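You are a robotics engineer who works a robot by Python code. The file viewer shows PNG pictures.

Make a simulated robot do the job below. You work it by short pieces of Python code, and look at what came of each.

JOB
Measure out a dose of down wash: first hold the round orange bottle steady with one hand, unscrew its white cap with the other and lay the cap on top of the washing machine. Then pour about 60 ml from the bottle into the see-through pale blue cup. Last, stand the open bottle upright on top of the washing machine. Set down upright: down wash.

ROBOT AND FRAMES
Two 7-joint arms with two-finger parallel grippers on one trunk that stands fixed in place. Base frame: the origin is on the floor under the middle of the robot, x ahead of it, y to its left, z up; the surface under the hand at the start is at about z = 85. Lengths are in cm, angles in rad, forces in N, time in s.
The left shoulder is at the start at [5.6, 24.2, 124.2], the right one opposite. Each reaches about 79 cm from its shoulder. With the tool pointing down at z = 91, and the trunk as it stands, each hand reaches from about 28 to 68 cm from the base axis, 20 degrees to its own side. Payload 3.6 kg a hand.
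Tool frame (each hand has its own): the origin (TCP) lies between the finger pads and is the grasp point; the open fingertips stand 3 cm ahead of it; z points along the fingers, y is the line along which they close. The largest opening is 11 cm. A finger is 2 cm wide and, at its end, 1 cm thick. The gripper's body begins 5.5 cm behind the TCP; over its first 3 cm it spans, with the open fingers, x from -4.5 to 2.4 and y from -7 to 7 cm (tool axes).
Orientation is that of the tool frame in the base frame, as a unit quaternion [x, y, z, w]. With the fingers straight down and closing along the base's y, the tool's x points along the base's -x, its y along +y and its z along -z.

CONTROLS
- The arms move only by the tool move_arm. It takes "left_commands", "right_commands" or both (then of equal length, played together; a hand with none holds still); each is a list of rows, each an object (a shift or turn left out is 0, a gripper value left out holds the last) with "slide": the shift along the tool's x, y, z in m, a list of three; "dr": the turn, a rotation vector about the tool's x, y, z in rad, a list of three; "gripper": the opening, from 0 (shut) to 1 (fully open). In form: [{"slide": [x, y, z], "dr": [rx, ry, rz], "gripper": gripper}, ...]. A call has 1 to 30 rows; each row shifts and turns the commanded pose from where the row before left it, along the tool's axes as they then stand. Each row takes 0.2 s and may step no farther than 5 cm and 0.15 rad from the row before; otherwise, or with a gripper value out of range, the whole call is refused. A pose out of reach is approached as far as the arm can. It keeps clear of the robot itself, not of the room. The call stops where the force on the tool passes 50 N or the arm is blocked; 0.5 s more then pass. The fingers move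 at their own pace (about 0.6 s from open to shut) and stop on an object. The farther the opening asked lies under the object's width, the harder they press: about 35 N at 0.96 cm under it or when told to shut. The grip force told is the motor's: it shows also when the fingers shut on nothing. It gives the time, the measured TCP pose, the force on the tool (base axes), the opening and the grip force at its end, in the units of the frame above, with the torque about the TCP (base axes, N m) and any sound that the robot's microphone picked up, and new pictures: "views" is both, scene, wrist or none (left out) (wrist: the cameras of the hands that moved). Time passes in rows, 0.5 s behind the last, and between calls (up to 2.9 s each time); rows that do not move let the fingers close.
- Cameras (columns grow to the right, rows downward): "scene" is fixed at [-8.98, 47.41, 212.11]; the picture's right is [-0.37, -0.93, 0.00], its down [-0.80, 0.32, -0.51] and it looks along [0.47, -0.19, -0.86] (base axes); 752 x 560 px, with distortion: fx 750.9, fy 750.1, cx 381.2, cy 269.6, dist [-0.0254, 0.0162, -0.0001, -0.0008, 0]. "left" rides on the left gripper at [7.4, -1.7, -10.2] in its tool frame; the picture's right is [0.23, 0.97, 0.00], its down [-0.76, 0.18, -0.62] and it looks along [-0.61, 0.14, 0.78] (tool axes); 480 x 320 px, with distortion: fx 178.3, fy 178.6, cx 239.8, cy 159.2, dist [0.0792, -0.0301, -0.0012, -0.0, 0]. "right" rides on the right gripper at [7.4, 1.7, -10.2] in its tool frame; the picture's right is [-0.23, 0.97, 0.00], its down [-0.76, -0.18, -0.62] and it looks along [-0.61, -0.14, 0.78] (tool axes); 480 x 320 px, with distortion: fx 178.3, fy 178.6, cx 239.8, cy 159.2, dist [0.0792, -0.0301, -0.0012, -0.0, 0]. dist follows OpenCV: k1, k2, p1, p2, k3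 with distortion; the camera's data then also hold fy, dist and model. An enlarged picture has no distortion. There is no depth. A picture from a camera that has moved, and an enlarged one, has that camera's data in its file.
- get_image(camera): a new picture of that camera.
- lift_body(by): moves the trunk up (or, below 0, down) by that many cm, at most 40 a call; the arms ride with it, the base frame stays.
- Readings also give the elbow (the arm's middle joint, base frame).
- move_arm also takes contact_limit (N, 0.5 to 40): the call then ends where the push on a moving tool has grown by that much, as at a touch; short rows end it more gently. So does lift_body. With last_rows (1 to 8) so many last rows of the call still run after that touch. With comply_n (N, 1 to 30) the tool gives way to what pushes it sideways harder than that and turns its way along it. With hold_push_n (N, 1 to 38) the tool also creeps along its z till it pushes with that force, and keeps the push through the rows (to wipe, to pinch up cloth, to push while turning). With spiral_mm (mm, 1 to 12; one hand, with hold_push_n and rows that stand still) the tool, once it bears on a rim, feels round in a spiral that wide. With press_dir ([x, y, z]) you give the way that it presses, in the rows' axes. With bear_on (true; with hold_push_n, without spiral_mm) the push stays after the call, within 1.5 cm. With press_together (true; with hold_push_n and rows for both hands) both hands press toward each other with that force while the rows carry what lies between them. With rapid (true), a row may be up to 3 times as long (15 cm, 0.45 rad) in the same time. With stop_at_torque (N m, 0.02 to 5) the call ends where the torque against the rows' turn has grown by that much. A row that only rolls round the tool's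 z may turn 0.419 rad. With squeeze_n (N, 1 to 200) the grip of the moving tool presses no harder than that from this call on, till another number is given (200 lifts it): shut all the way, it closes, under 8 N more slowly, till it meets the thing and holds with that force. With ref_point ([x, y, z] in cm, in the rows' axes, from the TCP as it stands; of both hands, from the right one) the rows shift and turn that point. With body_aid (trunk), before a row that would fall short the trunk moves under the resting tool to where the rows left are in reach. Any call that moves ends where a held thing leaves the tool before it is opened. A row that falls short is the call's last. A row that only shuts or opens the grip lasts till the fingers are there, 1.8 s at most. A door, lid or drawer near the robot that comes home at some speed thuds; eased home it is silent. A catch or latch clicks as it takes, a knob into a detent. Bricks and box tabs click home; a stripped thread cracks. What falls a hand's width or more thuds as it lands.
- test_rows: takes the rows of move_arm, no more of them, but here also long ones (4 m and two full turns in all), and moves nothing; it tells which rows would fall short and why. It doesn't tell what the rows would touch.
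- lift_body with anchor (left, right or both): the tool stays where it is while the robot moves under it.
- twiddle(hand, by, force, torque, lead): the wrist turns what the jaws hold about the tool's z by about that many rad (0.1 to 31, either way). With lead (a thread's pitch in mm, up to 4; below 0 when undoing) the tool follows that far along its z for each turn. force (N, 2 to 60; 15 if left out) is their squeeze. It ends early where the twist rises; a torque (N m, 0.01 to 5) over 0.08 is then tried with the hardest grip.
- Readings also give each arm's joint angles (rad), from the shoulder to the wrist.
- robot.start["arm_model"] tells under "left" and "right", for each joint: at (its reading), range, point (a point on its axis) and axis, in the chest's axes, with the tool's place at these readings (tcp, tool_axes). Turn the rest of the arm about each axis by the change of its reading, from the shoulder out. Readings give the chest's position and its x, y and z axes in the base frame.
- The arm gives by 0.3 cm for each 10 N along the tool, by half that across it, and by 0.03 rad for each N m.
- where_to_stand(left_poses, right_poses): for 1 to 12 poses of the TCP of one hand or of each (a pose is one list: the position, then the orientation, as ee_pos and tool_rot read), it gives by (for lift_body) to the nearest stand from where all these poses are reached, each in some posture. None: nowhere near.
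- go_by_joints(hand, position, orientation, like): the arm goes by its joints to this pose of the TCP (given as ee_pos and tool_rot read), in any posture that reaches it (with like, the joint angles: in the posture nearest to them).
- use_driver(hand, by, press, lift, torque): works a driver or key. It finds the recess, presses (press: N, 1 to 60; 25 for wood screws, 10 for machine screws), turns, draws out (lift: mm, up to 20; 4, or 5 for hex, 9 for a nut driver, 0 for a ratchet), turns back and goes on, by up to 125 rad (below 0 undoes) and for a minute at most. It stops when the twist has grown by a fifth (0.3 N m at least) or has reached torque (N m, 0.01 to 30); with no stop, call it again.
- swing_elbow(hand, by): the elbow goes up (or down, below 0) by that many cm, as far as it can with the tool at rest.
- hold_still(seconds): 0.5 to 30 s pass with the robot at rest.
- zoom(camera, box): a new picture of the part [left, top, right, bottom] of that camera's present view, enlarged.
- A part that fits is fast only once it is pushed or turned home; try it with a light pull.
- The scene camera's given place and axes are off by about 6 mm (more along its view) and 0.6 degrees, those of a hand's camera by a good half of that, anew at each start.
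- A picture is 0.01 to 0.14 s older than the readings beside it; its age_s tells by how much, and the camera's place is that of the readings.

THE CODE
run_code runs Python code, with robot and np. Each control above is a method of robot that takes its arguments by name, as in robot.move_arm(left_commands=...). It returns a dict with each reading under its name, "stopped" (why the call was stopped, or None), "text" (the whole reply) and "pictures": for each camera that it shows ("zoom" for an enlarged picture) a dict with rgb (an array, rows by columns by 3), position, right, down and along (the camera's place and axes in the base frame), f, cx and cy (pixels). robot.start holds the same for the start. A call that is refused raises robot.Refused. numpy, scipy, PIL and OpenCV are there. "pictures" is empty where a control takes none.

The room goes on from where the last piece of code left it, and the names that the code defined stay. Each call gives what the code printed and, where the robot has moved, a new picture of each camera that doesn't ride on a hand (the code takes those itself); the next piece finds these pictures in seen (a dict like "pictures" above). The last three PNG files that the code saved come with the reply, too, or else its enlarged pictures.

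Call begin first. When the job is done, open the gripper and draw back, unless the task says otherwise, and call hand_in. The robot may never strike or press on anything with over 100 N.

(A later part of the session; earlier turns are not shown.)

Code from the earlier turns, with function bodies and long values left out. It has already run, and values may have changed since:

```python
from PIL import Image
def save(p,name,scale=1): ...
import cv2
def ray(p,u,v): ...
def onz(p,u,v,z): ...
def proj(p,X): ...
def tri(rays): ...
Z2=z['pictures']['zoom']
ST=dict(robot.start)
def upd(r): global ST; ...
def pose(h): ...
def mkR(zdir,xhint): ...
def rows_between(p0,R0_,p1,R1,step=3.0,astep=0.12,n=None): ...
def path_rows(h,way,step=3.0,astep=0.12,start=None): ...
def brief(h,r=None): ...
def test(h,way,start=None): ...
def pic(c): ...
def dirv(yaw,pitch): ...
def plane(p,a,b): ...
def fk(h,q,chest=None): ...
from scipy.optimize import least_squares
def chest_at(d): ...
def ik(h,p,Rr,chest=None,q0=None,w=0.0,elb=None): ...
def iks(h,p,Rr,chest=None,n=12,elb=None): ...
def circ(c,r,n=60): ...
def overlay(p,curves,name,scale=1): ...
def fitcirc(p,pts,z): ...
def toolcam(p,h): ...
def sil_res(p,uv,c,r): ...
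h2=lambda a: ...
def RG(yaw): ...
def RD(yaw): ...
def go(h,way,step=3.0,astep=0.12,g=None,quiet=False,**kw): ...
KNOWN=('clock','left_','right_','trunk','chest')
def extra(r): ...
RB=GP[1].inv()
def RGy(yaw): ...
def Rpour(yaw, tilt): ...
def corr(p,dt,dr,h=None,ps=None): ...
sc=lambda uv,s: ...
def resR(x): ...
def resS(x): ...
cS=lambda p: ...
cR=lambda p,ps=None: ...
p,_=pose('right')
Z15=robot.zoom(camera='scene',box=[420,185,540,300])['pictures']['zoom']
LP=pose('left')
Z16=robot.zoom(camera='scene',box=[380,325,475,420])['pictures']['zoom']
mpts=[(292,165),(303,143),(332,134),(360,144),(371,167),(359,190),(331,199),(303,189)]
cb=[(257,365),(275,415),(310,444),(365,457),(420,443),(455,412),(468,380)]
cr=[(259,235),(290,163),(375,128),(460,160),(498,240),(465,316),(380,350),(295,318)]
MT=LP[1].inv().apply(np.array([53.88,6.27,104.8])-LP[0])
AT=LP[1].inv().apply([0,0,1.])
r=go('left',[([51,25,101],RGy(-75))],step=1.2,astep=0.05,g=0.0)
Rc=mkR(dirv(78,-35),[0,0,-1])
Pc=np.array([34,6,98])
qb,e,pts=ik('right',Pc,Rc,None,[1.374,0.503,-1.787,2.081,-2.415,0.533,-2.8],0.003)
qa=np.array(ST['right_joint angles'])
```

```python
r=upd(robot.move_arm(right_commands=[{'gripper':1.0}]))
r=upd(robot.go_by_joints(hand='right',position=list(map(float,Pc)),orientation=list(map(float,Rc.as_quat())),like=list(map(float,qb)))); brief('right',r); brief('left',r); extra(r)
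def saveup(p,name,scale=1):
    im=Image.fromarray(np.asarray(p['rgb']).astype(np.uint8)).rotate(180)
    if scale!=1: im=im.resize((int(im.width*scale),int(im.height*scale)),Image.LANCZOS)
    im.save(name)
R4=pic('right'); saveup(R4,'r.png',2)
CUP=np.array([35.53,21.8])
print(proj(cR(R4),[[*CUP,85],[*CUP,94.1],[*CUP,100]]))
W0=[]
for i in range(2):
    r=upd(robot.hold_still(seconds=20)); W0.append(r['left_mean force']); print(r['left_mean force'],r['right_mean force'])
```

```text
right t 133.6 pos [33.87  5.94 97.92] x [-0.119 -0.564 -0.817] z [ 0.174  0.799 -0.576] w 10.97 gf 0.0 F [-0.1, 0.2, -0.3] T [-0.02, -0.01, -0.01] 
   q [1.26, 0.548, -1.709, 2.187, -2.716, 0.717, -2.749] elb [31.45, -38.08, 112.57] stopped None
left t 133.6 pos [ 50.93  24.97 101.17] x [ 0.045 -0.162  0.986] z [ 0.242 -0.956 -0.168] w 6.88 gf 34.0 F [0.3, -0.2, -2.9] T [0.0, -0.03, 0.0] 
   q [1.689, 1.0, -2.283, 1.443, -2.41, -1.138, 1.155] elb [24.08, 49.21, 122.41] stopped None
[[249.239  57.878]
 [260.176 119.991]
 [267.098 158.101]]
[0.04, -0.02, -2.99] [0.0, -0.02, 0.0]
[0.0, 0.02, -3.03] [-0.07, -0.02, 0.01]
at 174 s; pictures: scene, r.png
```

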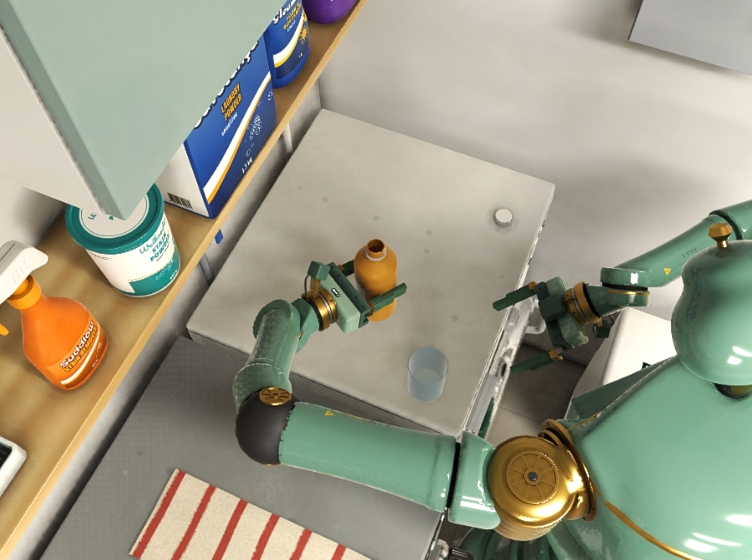

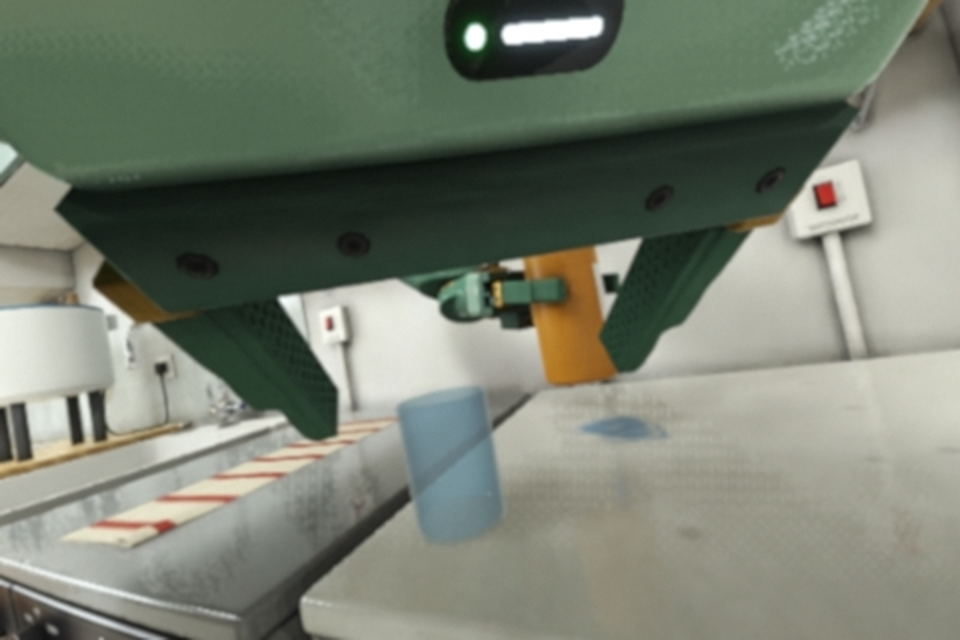

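```python
RCP=pose('right')
ZR0=robot.zoom(camera='right',box=[195,48,315,128])['pictures']['zoom']
curves=[circ([*CUP,85.05],3.29),circ([*CUP,94.1],3.45)]
overlay(cR(ZR0),curves,'r.png',2.5); Image.open('r.png').rotate(180).save('r.png')
saveup(ZR0,'r2.png',2.5)
ZS0=robot.zoom(camera='scene',box=[365,325,490,418])['pictures']['zoom']; save(ZS0,'z.png',1.5)
print(ZR0['f'],ZS0['f'])
```

```text
721.8 4508.0
at 174 s; pictures: r.png, r2.png, z.png
```

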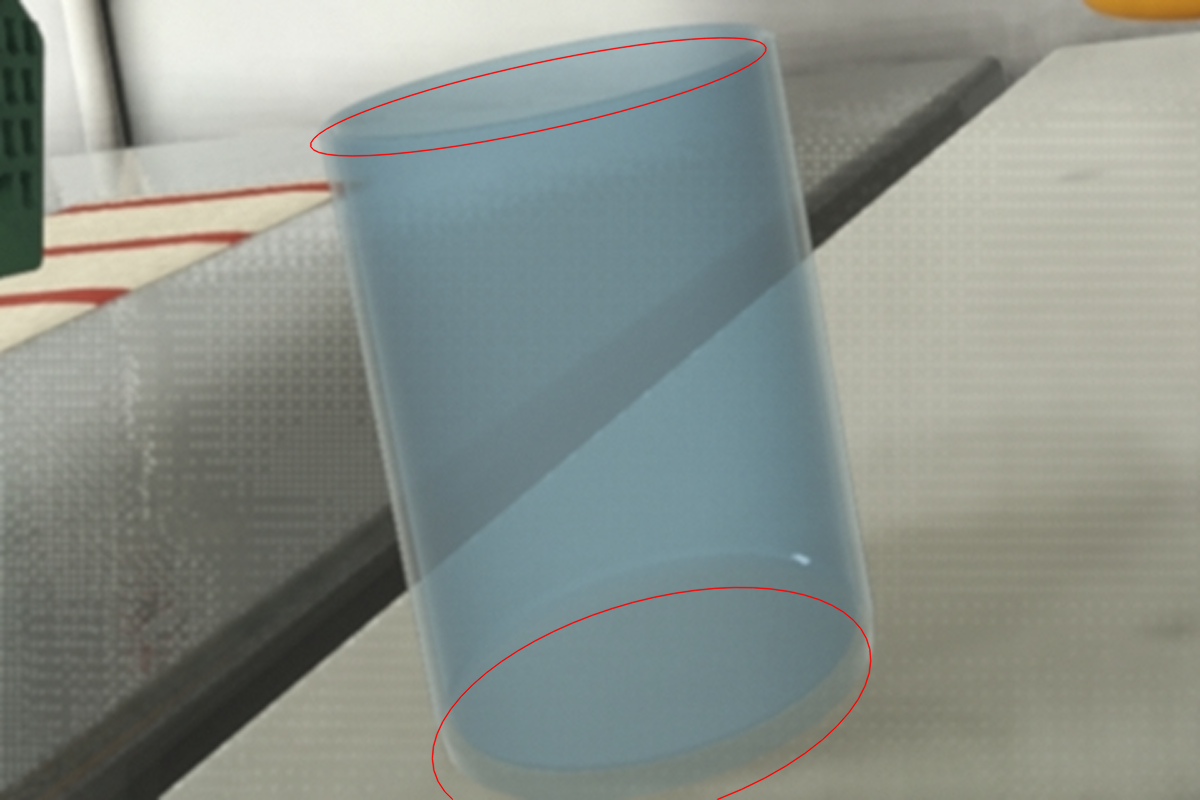

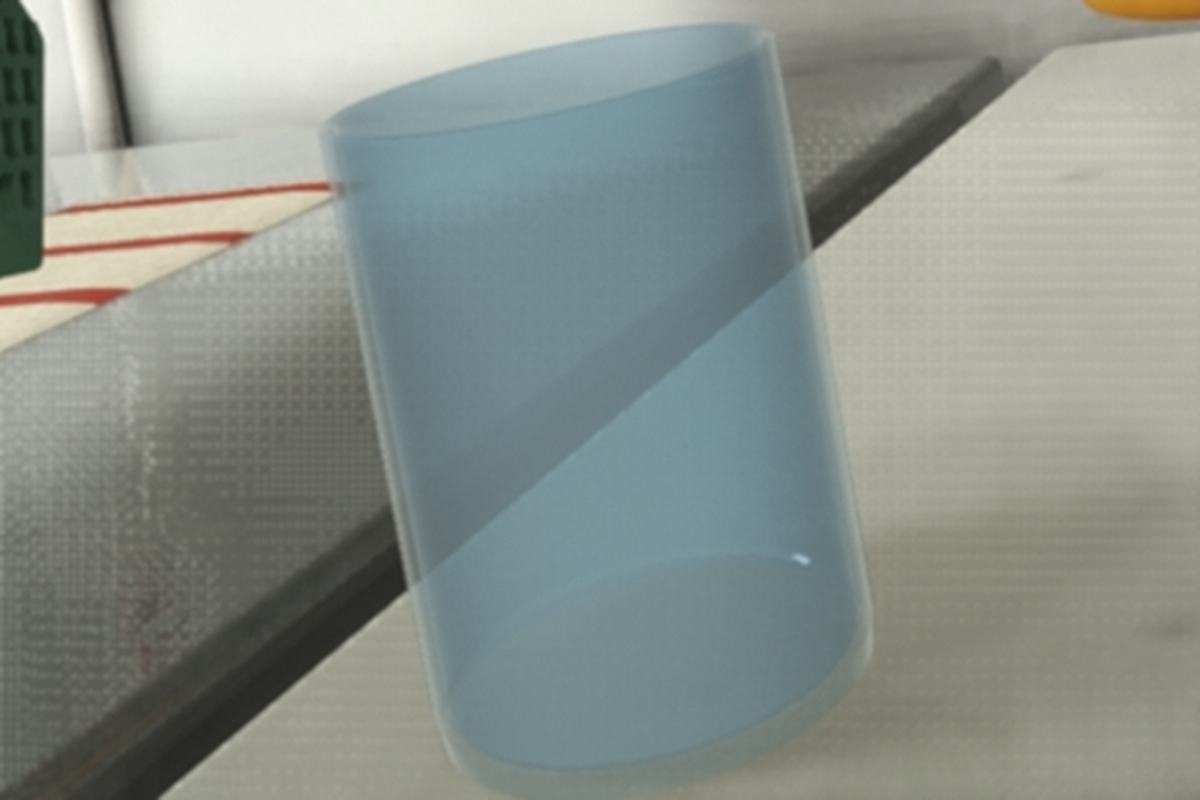

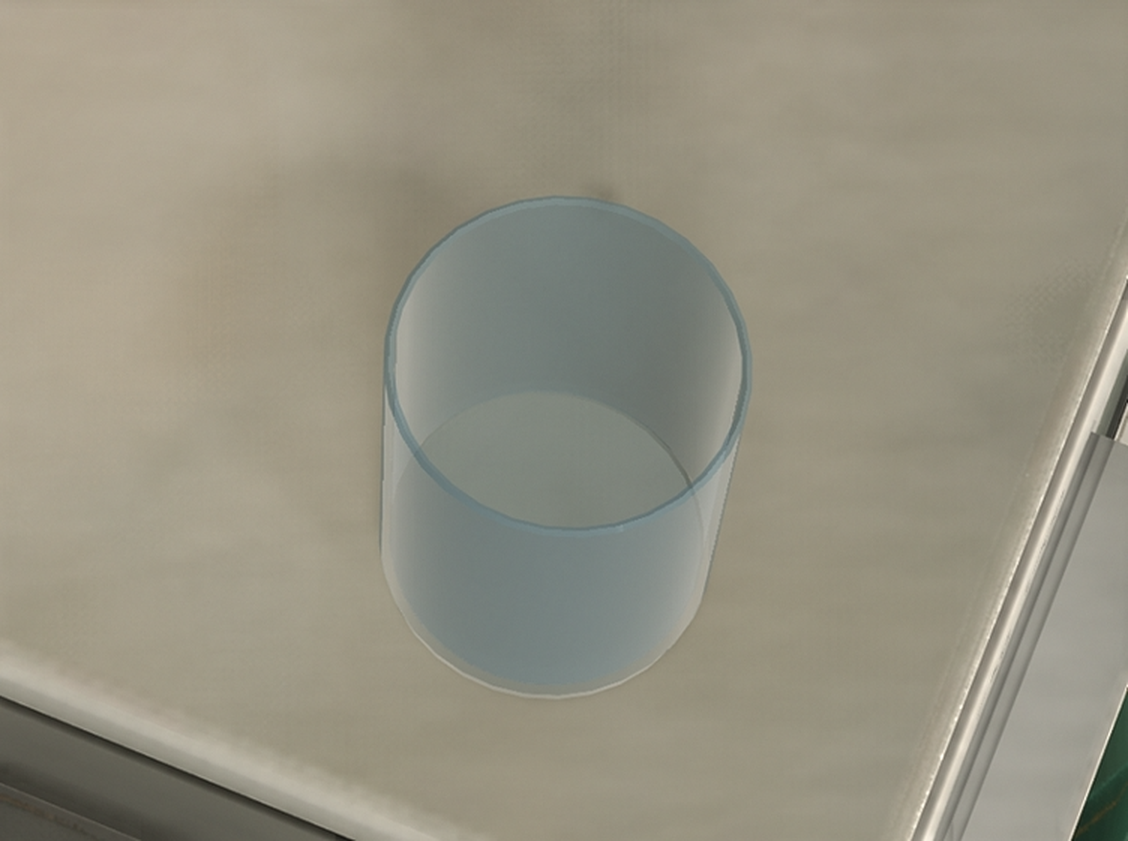

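```python
def unr(uv,s,W=480,H=320): return sc((W*s-1-uv[0],H*s-1-uv[1]),s)
def cres(p,uvs,c,r):
    P=proj(p,circ(c,r,720)); return np.array([np.min(np.linalg.norm(P-np.array(uv),axis=1)) for uv in uvs])
fR=[unr(u,2.5) for u in [(448,715),(470,752),(560,771),(700,752),(810,698),(858,625),(810,562),(740,553),(620,574),(500,637)]]
rR=[unr(u,2.5) for u in [(320,130),(400,88),(550,45),(700,24),(773,35),(380,138),(550,116),(700,76)]]
fS=[sc(u,1.5) for u in [(420,447),(470,407),(545,390),(620,408),(680,462),(702,530),(660,640),(550,686),(450,655)]]
rS=[sc(u,1.5) for u in [(385,365),(430,251),(560,196),(690,243),(751,365),(700,488),(575,534),(440,484)]]
bS=[sc(u,1.5) for u in [(381,550),(410,630),(480,683),(555,699),(640,675),(690,625)]]
ZR0c=cR(ZR0,RCP); ZS0c=cS(ZS0)
def rf(x):
    c=x[:2]; pr=corr(ZR0c,np.zeros(3),x[7:10])
    return np.concatenate([cres(pr,fR,[*c,x[2]],x[3]),cres(pr,rR,[*c,x[4]],x[5]),cres(ZS0c,fS,[*c,x[2]],x[3]),cres(ZS0c,rS,[*c,x[4]],x[5]),cres(ZS0c,bS,[*c,85.05],x[6]),x[7:10]/0.01])
s=least_squares(rf,[35.53,21.8,85.5,3.1,94.1,3.45,3.29,0,0,0],diff_step=None,x_scale=[1]*7+[.03]*3); print(s.x,np.abs(s.fun).max()); CG=s.x
# bottle model: r=3.42 to 14.6, cone to r=1.3 at 17.7, neck to 19.7
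zs=np.arange(0.25,19.7,0.1); rs=np.interp(zs,[0,14.6,17.7,19.8],[3.42,3.42,1.3,1.3])
def held(tl):
    a=np.radians(tl); lip=19.75*np.cos(a)-1.3*np.sin(a)
    u=np.clip((zs*np.cos(a)-lip)/np.sin(a)/rs,-1,1)
    return np.sum(rs**2*(np.arccos(u)-u*np.sqrt(1-u*u)))*0.1
for tl in range(55,100,3): print(tl,round(held(tl)),end='; ')
```

```text
[35.564 21.761 85.439  3.134 94.112  3.452  3.29  -0.006  0.002  0.004] 2.024491941064716
55 577; 58 570; 61 561; 64 549; 67 533; 70 513; 73 485; 76 446; 79 389; 82 325; 85 259; 88 193; 91 131; 94 76; 97 35;
at 174 s; pictures: none, as the robot has not moved
```

```python
CUP=CG[:2].copy(); YAW=-75
MD=dirv(YAW-90,0)
LIP=MT+RGy(YAW).inv().apply(MD*1.3)
def ppose(tl,back,zl):
    Rr=Rpour(YAW,tl); return np.array([*CUP,zl])-MD*back-Rr.apply(LIP),Rr
def tilt_now():
    t,Rr=pose('left'); a=Rr.apply(RB.apply([0,0,1.])); return np.degrees(np.arccos(a[2])), t+Rr.apply(LIP)
ax=RB.apply([0,0,1.]); e1=np.cross(ax,[0,0,1.]); e1/=np.linalg.norm(e1); e2=np.cross(ax,e1)
BP=np.array([MT+ax*(h_-19.75)+np.interp(h_,[0,14.6,17.6,17.9,18,19.8],[3.6,3.6,1.75,1.75,1.42,1.42])*(e1*np.cos(a)+e2*np.sin(a)) for h_ in np.linspace(0,19.75,60) for a in np.linspace(0,6.28,30)])
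def clear(t,Rr):
    X=t+Rr.apply(BP); d=np.hypot(np.maximum(np.linalg.norm(X[:,:2]-CUP,axis=1)-3.45,0),np.maximum(X[:,2]-94.1,0)); return round(d.min(),1),round(X[:,2].min()-85,1)
WP=[(20,10,109),(40,4.5,106),(55,1.0,103),(68,0.5,99.7),(76,0.5,98),(82,0.5,96.8),(90,0.5,96.4)]
for w_ in WP: print(w_,ppose(*w_)[0],clear(*ppose(*w_)))
test('left',[ppose(*w_) for w_ in WP])
r=go('left',[ppose(*w_) for w_ in WP[:4]],step=0.8,astep=0.04,g=0.0)
print(tilt_now())
def look(tag=''):
    a=robot.zoom(camera='right',box=[165,40,345,160])['pictures']['zoom']; b=robot.zoom(camera='scene',box=[365,305,490,415])['pictures']['zoom']
    saveup(a,'r.png',2); save(b,'z.png'); return a,b
a,b=look()
```

```text
(20, 10, 109) [49.948 25.557 99.494] (np.float64(9.0), np.float64(4.7))
(40, 4.5, 106) [47.492 24.899 98.736] (np.float64(6.2), np.float64(4.4))
(55, 1.0, 103) [45.669 24.411 98.011] (np.float64(3.6), np.float64(4.8))
(68, 0.5, 99.7) [46.036 24.509 96.964] (np.float64(1.9), np.float64(5.2))
(76, 0.5, 98) [46.307 24.582 96.728] (np.float64(1.4), np.float64(6.0))
(82, 0.5, 96.8) [46.38  24.601 96.643] (np.float64(1.0), np.float64(6.8))
(90, 0.5, 96.4) [46.3   24.58  97.732] (np.float64(1.2), np.float64(9.1))
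every row is in reach
left t 180.8 pos [46.06 24.68 96.83] x [-0.841 -0.4    0.365] z [ 0.403 -0.912 -0.073] w 6.88 gf 34.4 F [0.3, -0.2, -3.7] T [-0.02, 0.07, -0.01] 
   q [1.292, 1.161, -1.955, 1.639, -2.386, -0.944, -0.367] elb [19.2, 51.66, 117.77] stopped None
  ! left joints allow a turn about the tool's z of: [2.793, -3.491]
(np.float64(68.12918753628493), array([36.067, 22.048, 99.543]))
at 181 s; pictures: scene, r.png, z.png
```

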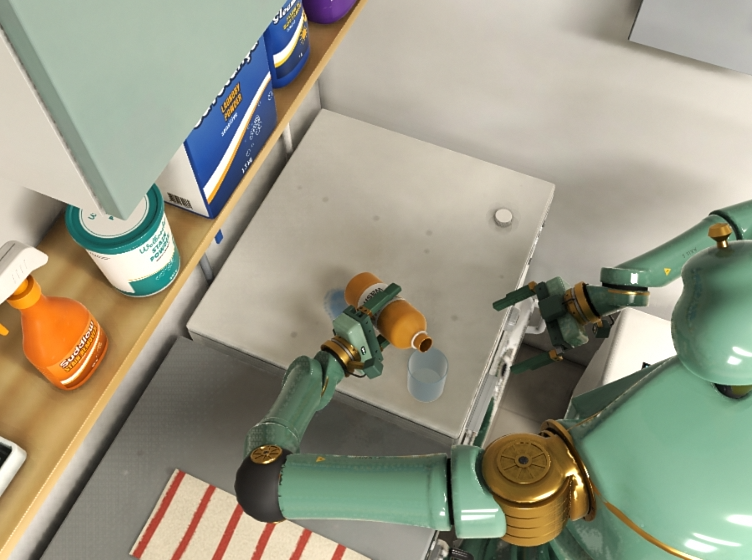

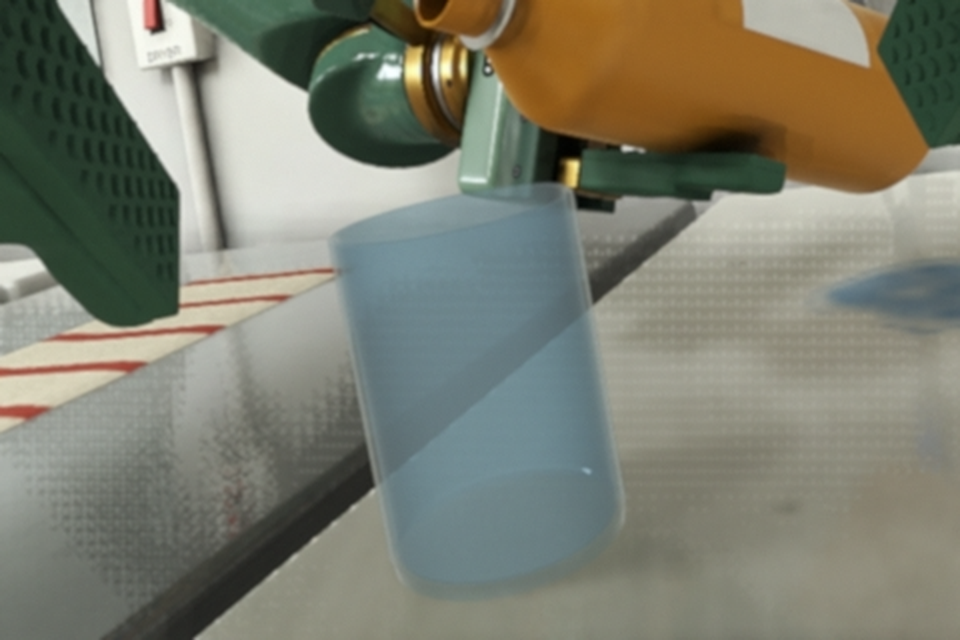

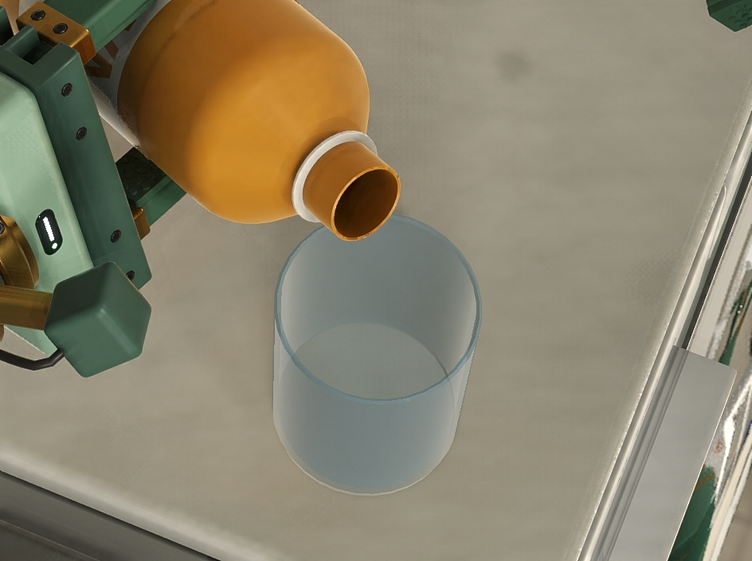

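```python
t,Rr=pose('left'); print('mouth pred',t+Rr.apply(MT),'scene ray miss',proj(cS(b),t+Rr.apply(MT)),'vs (367,203)')
r=upd(robot.hold_still(seconds=25)); W0.append(r['left_mean force']); print(r['left_mean force'])
CMD=[68.0]
def sched(tl): return ppose(tl,0.5,float(np.interp(tl,[55,68,76,82,90,120],[103,99.7,98,96.9,96.5,96.5])))
def tiltrows(t0,t1,dps=1.0):
    n=max(1,int(np.ceil(abs(t1-t0)/dps-1e-6))); ts=np.linspace(t0,t1,n+1); rows=[]
    for u,v in zip(ts[:-1],ts[1:]): rows+=rows_between(*sched(u),*sched(v),n=1)
    for x in rows: x['gripper']=0.0
    return rows
def tilt(t1,dps=1.0,hold=0):
    rows=tiltrows(CMD[0],t1,dps)+[{'gripper':0.0}]*hold
    r=upd(robot.move_arm(left_commands=rows)); CMD[0]=t1
    if r['stopped']: print('STOP',r['stopped'])
    a_,l_=tilt_now(); print('t',r['clock'],'cmd',t1,'tilt %.2f'%a_,'lip',l_,'F',r.get('left_mean force',r['left_ft_force']),'gf',r['left_grip_force'])
    for ln in r['text'].split('\n'):
        if not ln.startswith(KNOWN) and 'joints allow' not in ln: print('  !',ln)
    return r
tilt(72,0.8,2); a,b=look(); save(b,'z0.png')
tilt(76,0.6,2); a,b=look()
```

```text
mouth pred [ 36.535  22.172 100.75 ] scene ray miss [[364.179 201.459]] vs (367,203)
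[0.01, -0.01, -2.98]
t 207.2 cmd 72 tilt 71.83 lip [36.036 22.138 98.82 ] F [-0.34, 0.28, -2.89] gf 33.9
t 209.1 cmd 76 tilt 76.10 lip [36.116 22.066 97.704] F [0.38, -0.33, -3.12] gf 35.0
at 209 s; pictures: scene, z0.png, r.png, z.png
```

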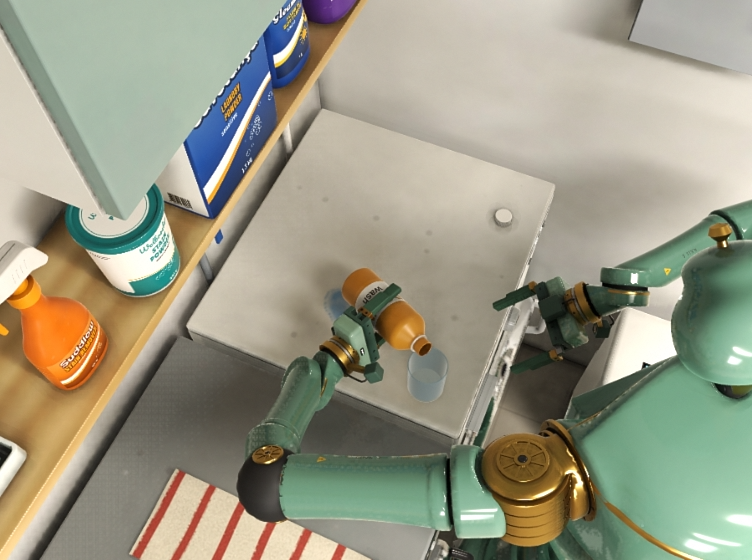

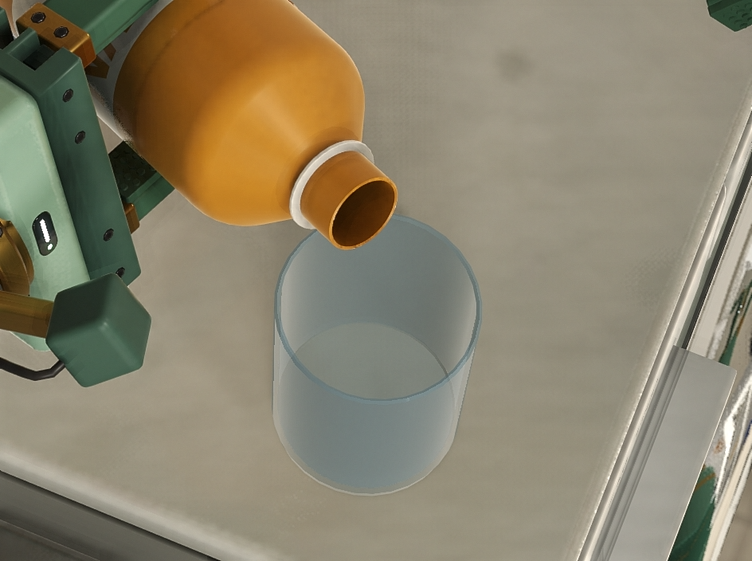

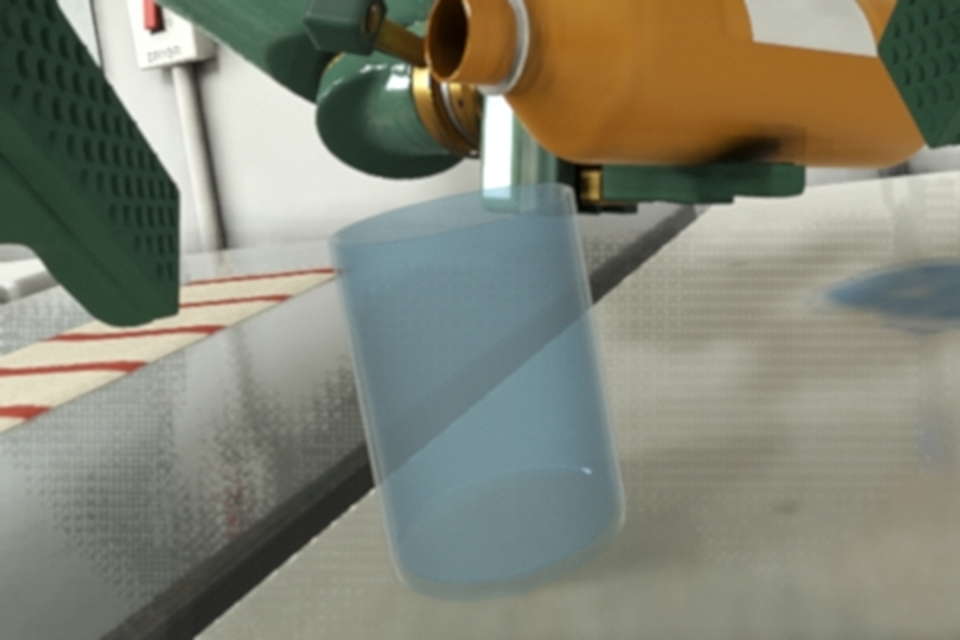

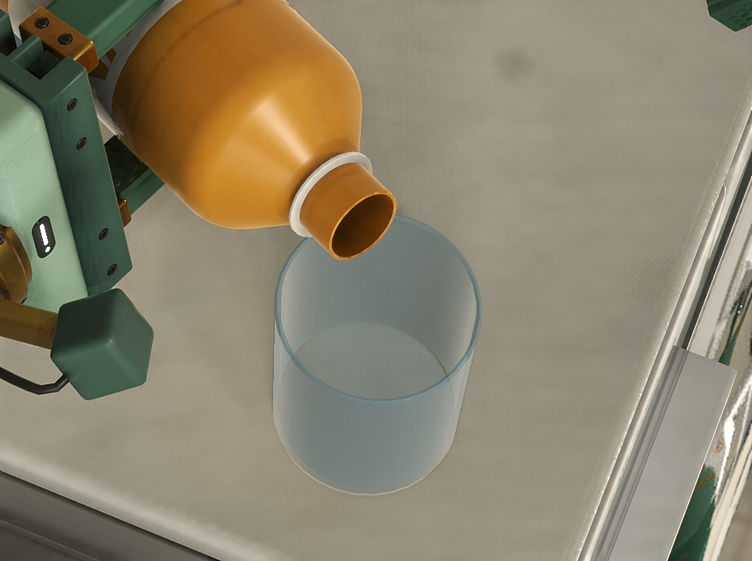

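```python
REFa,REFb=a,b
def fl(p): return cv2.GaussianBlur(np.asarray(p['rgb']).astype(np.float32),(0,0),1.5)
def change(b):
    A=fl(REFb);B_=fl(b); g=np.median(B_[430:520,520:600]/A[430:520,520:600],axis=(0,1))
    D=np.abs(B_/g-A).max(2)[330:490,300:440]
    return int((D>14).sum()),round(float(D.max()),1)
HIST=[]
for tl in (77.5,79,80,81,82):
    tilt(tl,0.4,4); a,b=look(); c=change(b); print('   change',c); HIST.append((tl,a,b))
    if c[0]>150: tilt(tl-4,1.0); break
```

```text
t 210.8 cmd 77.5 tilt 77.89 lip [36.15  22.169 97.541] F [-0.05, -0.34, -3.01] gf 34.3
   change (0, 2.1)
t 212.5 cmd 79 tilt 78.88 lip [35.994 21.982 97.369] F [-0.1, 0.03, -3.3] gf 34.5
   change (0, 2.1)
t 214.0 cmd 80 tilt 80.09 lip [35.994 21.927 97.132] F [-0.21, 0.04, -3.19] gf 34.1
   change (0, 2.1)
t 215.5 cmd 81 tilt 80.99 lip [36.021 21.945 97.014] F [-0.21, -0.22, -3.23] gf 34.3
   change (0, 2.4)
t 217.0 cmd 82 tilt 81.95 lip [35.929 22.073 96.647] F [0.14, 0.18, -2.91] gf 34.5
   change (0, 2.5)
at 217 s; pictures: scene, r.png, z.png
```

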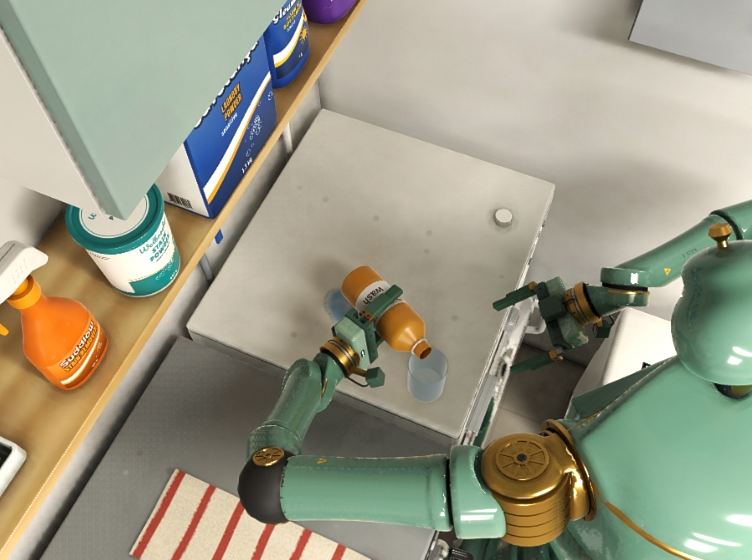

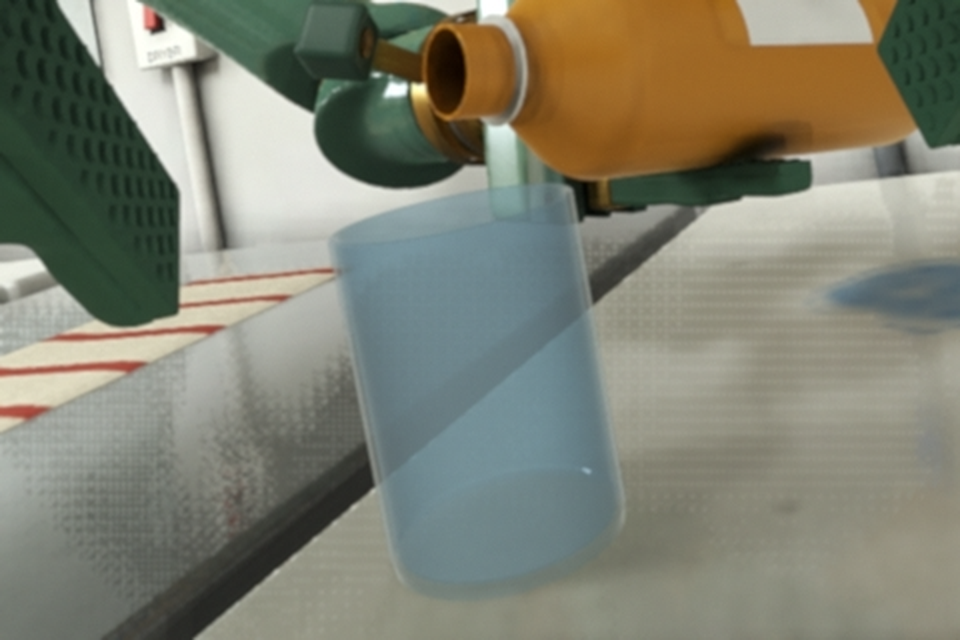

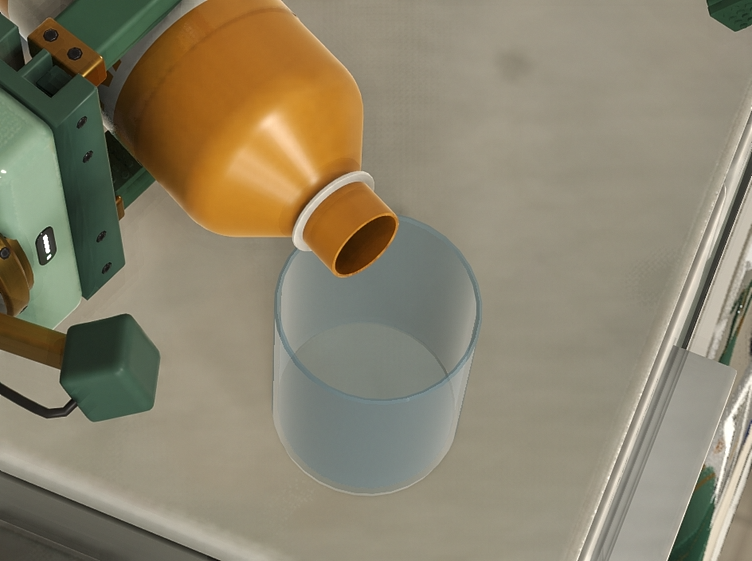

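```python
def change(b):
    A=fl(REFb);B_=fl(b); g=np.median(B_[430:520,520:600]/A[430:520,520:600],axis=(0,1))
    D=np.abs(B_/g-A).max(2)[300:490,300:440]
    return int((D>8).sum()),round(float(D.max()),1)
REFa,REFb=a,b
for tl in np.arange(82.5,88.1,0.5):
    tilt(float(tl),0.25,4); a,b=look(); c=change(b); print('   change',c); HIST.append((tl,a,b))
    if c[0]>60: tilt(float(tl)-4,1.0); break
```

```text
t 218.3 cmd 82.5 tilt 82.61 lip [36.016 21.988 96.743] F [-0.13, -0.18, -2.88] gf 34.5
   change (0, 1.6)
t 219.6 cmd 83.0 tilt 83.18 lip [35.959 22.008 96.706] F [0.01, 0.18, -2.99] gf 34.2
   change (0, 1.8)
t 220.9 cmd 83.5 tilt 83.68 lip [36.029 22.111 96.564] F [-0.05, -0.35, -3.03] gf 34.3
   change (0, 1.9)
t 224.0 cmd 84.0 tilt 84.32 lip [35.962 22.052 96.474] F [0.04, -0.46, -2.86] gf 34.2
   change (0, 2.3)
t 226.9 cmd 84.5 tilt 84.55 lip [35.988 21.931 96.571] F [-0.01, 0.28, -2.82] gf 33.9
   change (0, 2.5)
t 228.2 cmd 85.0 tilt 85.04 lip [36.01  21.926 96.519] F [0.18, -0.21, -3.01] gf 34.3
   change (0, 3.4)
t 229.5 cmd 85.5 tilt 85.70 lip [36.104 22.081 96.447] F [0.14, 0.24, -3.1] gf 34.4
   change (0, 2.8)
t 230.8 cmd 86.0 tilt 86.27 lip [36.153 22.072 96.291] F [-0.15, -0.1, -3.06] gf 33.7
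   change (0, 2.7)
t 232.1 cmd 86.5 tilt 86.93 lip [36.142 22.086 96.389] F [0.07, 0.03, -2.75] gf 34.2
   change (0, 2.7)
t 233.4 cmd 87.0 tilt 87.15 lip [36.208 22.049 96.306] F [-0.06, -0.2, -2.92] gf 33.7
   change (0, 3.6)
t 234.7 cmd 87.5 tilt 87.65 lip [36.157 22.052 96.305] F [0.12, 0.12, -2.76] gf 34.5
   change (0, 2.4)
t 236.0 cmd 88.0 tilt 88.22 lip [36.169 22.043 96.278] F [-0.11, -0.16, -3.01] gf 33.9
   change (0, 3.0)
at 236 s; pictures: scene, r.png, z.png
```

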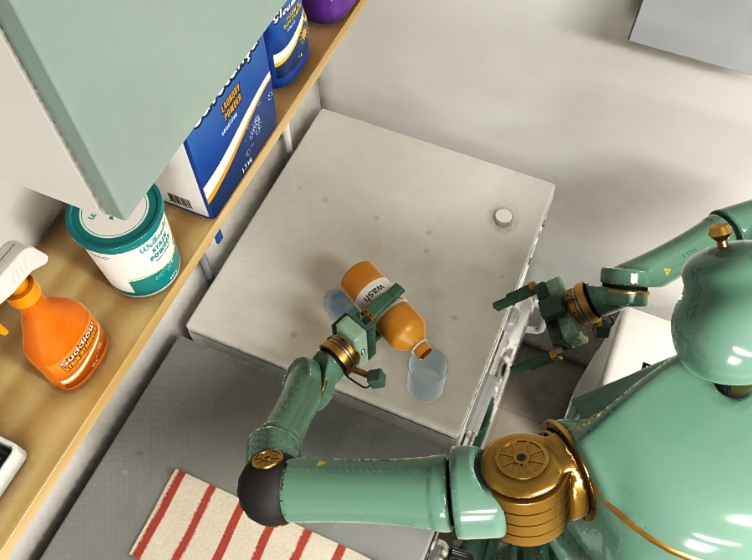

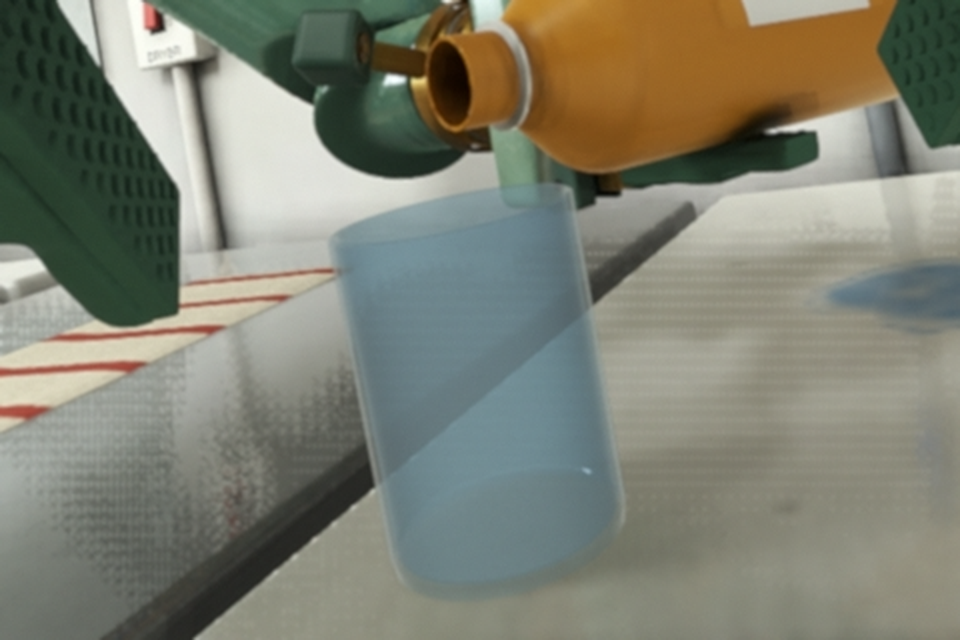

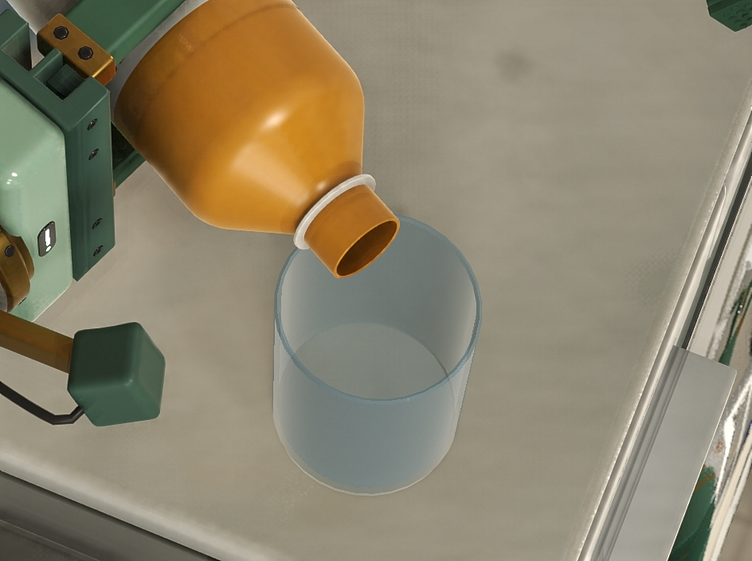

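```python
for tl in np.arange(88.5,93.1,0.5):
    tilt(float(tl),0.25,4); a,b=look(); c=change(b); print('   change',c); HIST.append((tl,a,b))
    if c[0]>60: tilt(float(tl)-4,1.0); break
```

```text
t 237.3 cmd 88.5 tilt 88.87 lip [36.07  22.117 96.138] F [-0.02, -0.1, -3.02] gf 34.4
   change (0, 2.2)
t 238.8 cmd 89.0 tilt 89.44 lip [36.014 21.969 96.162] F [0.06, 0.09, -2.75] gf 34.3
   change (0, 3.6)
t 240.1 cmd 89.5 tilt 89.75 lip [36.155 22.062 96.155] F [0.09, -0.1, -2.79] gf 34.6
   change (0, 2.9)
t 241.4 cmd 90.0 tilt 90.24 lip [36.024 22.017 96.175] F [0.02, -0.43, -2.86] gf 34.5
   change (19223, 93.2)
t 244.3 cmd 86.0 tilt 86.50 lip [36.153 22.    96.238] F [-0.3, 0.8, -2.5] gf 34.0
at 245 s; pictures: scene, r.png, z.png
```

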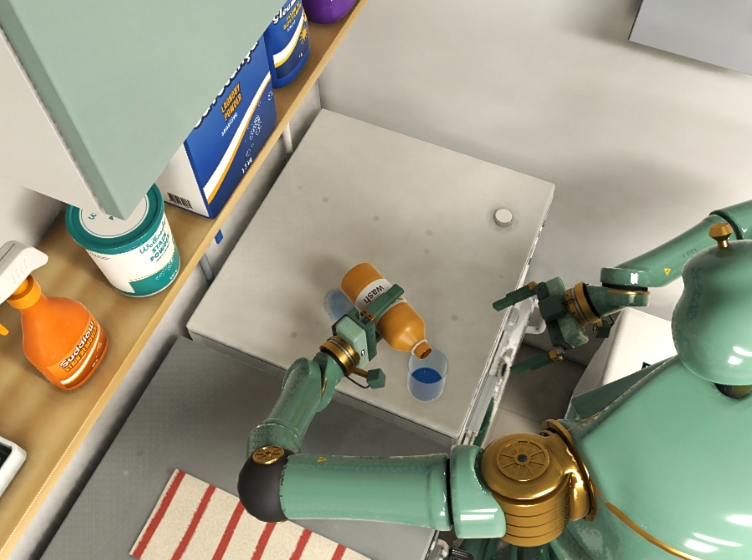

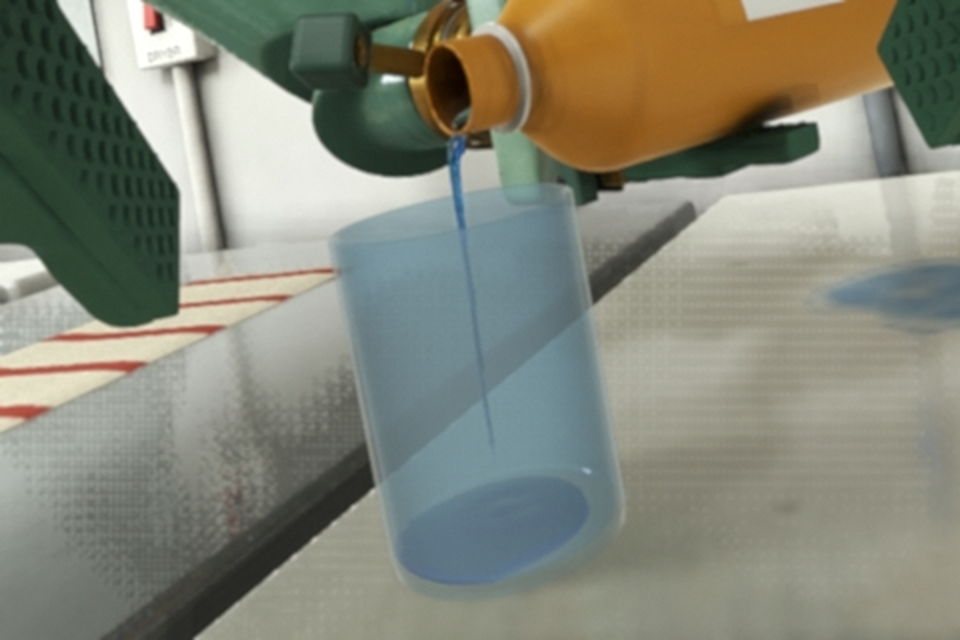

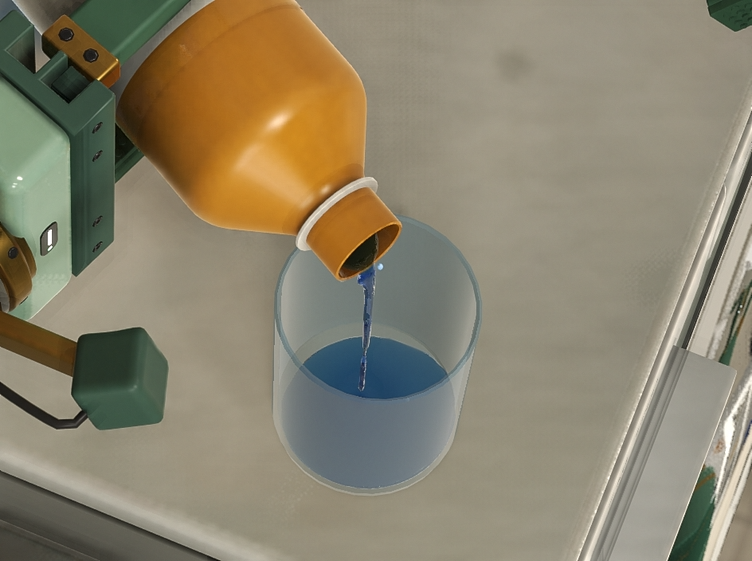

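```python
r=upd(robot.hold_still(seconds=15)); print(r['left_mean force'])
ZF,RF=CG[2],CG[3]
def rin(z_): return RF+(z_-ZF)*(0.162/9.06)
def vol(z_): return np.pi*(z_-ZF)*(RF**2+RF*rin(z_)+rin(z_)**2)/3
def level(b,cols=(335,342,349,385,392,399,406,413,420)):
    I=cv2.GaussianBlur(np.asarray(b['rgb']).astype(np.float32),(0,0),0.8); S=I[...,2]-I[...,0]
    pc=cS(b); zz=np.arange(ZF-0.6,ZF+4,0.1); out=[]
    for u in cols:
        col=S[288:372,u-1:u+2].mean(1); hi=col[-8:].mean(); lo=np.median(col[:5])
        if hi-lo<15: continue
        th=(hi+lo)/2; k=np.where(col<th)[0][-1]; v=288+k+(th-col[k])/(col[k+1]-col[k])
        vs=[]
        for z_ in zz:
            P=proj(pc,circ([*CUP,z_],rin(z_),240)); P=P[P[:,1]<P[:,1].mean()]; P=P[np.argsort(P[:,0])]; vs.append(np.interp(u,P[:,0],P[:,1]))
        out.append(np.interp(-v,-np.array(vs),zz))
    return np.array(out)
a,b=look(); lv=level(b); print(lv,vol(np.median(lv)))
```

```text
[0.0, -0.02, -2.82]
[85.939 85.951 85.924 85.911 85.892 85.87  85.894 85.904 85.899] 14.401406493406954
at 262 s; pictures: scene, r.png, z.png
```

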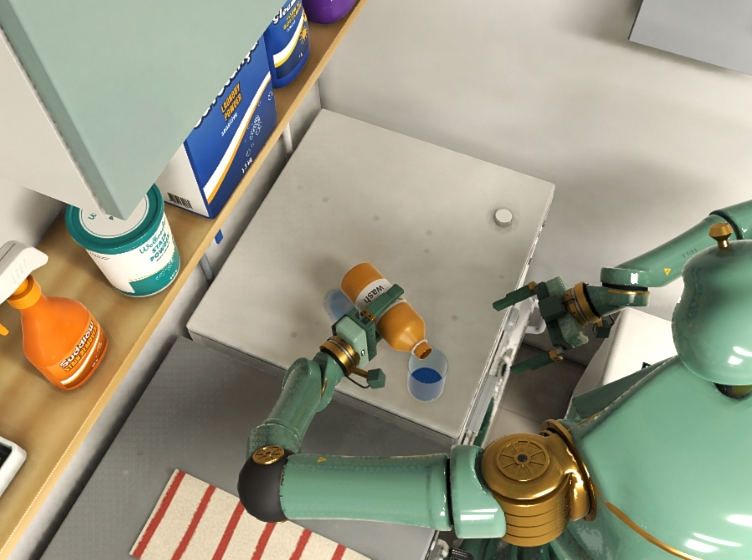

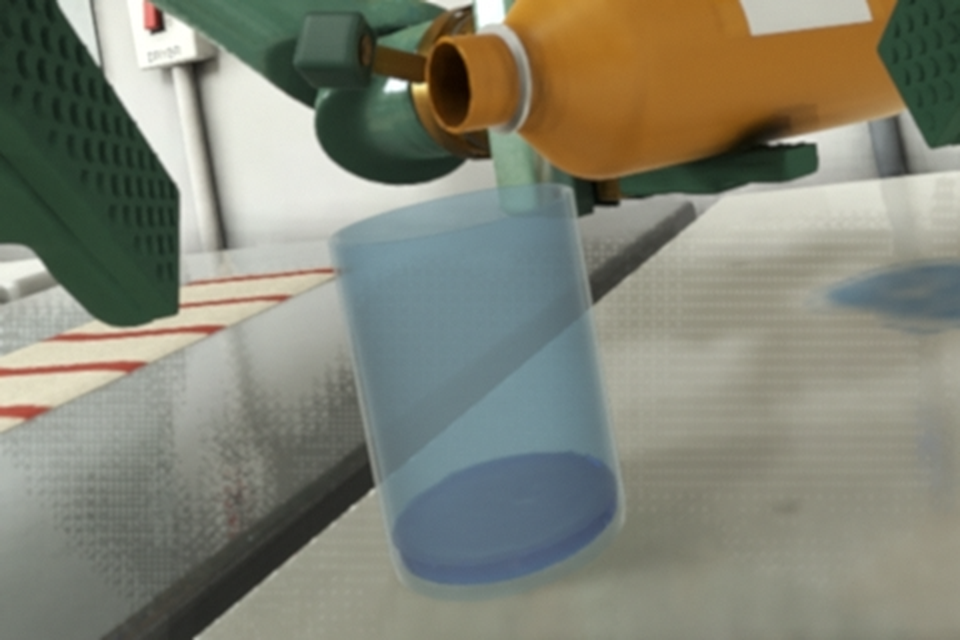

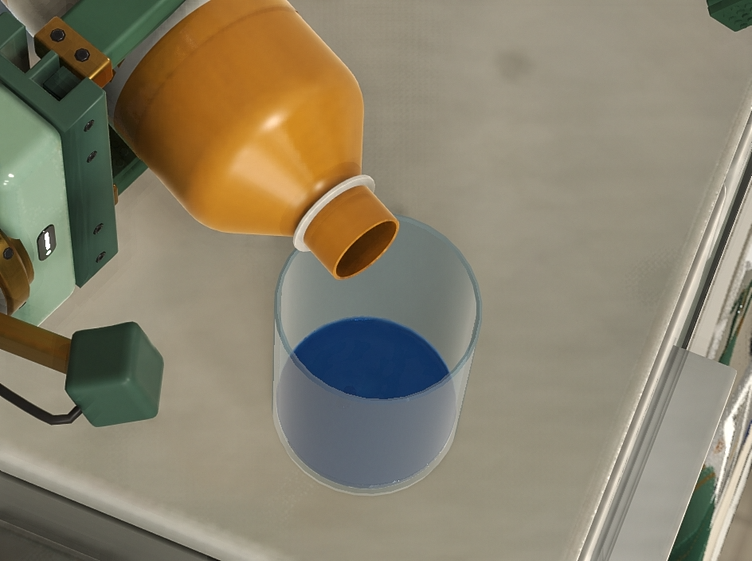

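```python
def pulse(top,hold,base=86.0):
    rows=tiltrows(CMD[0],top-1,1.0)+tiltrows(top-1,top,0.5)+[{'gripper':0.0}]*hold+tiltrows(top,base,1.5)
    assert len(rows)<=30
    r=upd(robot.move_arm(left_commands=rows)); CMD[0]=base
    if r['stopped']: print('STOP',r['stopped'])
    for ln in r['text'].split('\n'):
        if not ln.startswith(KNOWN) and 'joints allow' not in ln: print('  !',ln)
    r=upd(robot.hold_still(seconds=6))
    a,b=look(); lv=level(b); v=vol(np.median(lv))
    print('top',top,'hold',hold,'level %.2f'%np.median(lv),'sd %.2f'%lv.std(),'ml %.1f'%v,'F',r['left_mean force'],'tilt %.2f'%tilt_now()[0])
    return v,a,b
v,a,b=pulse(90.5,10)
```

```text
top 90.5 hold 10 level 85.90 sd 0.02 ml 14.4 F [0.04, 0.02, -2.73] tilt 86.26
at 272 s; pictures: scene, r.png, z.png
```

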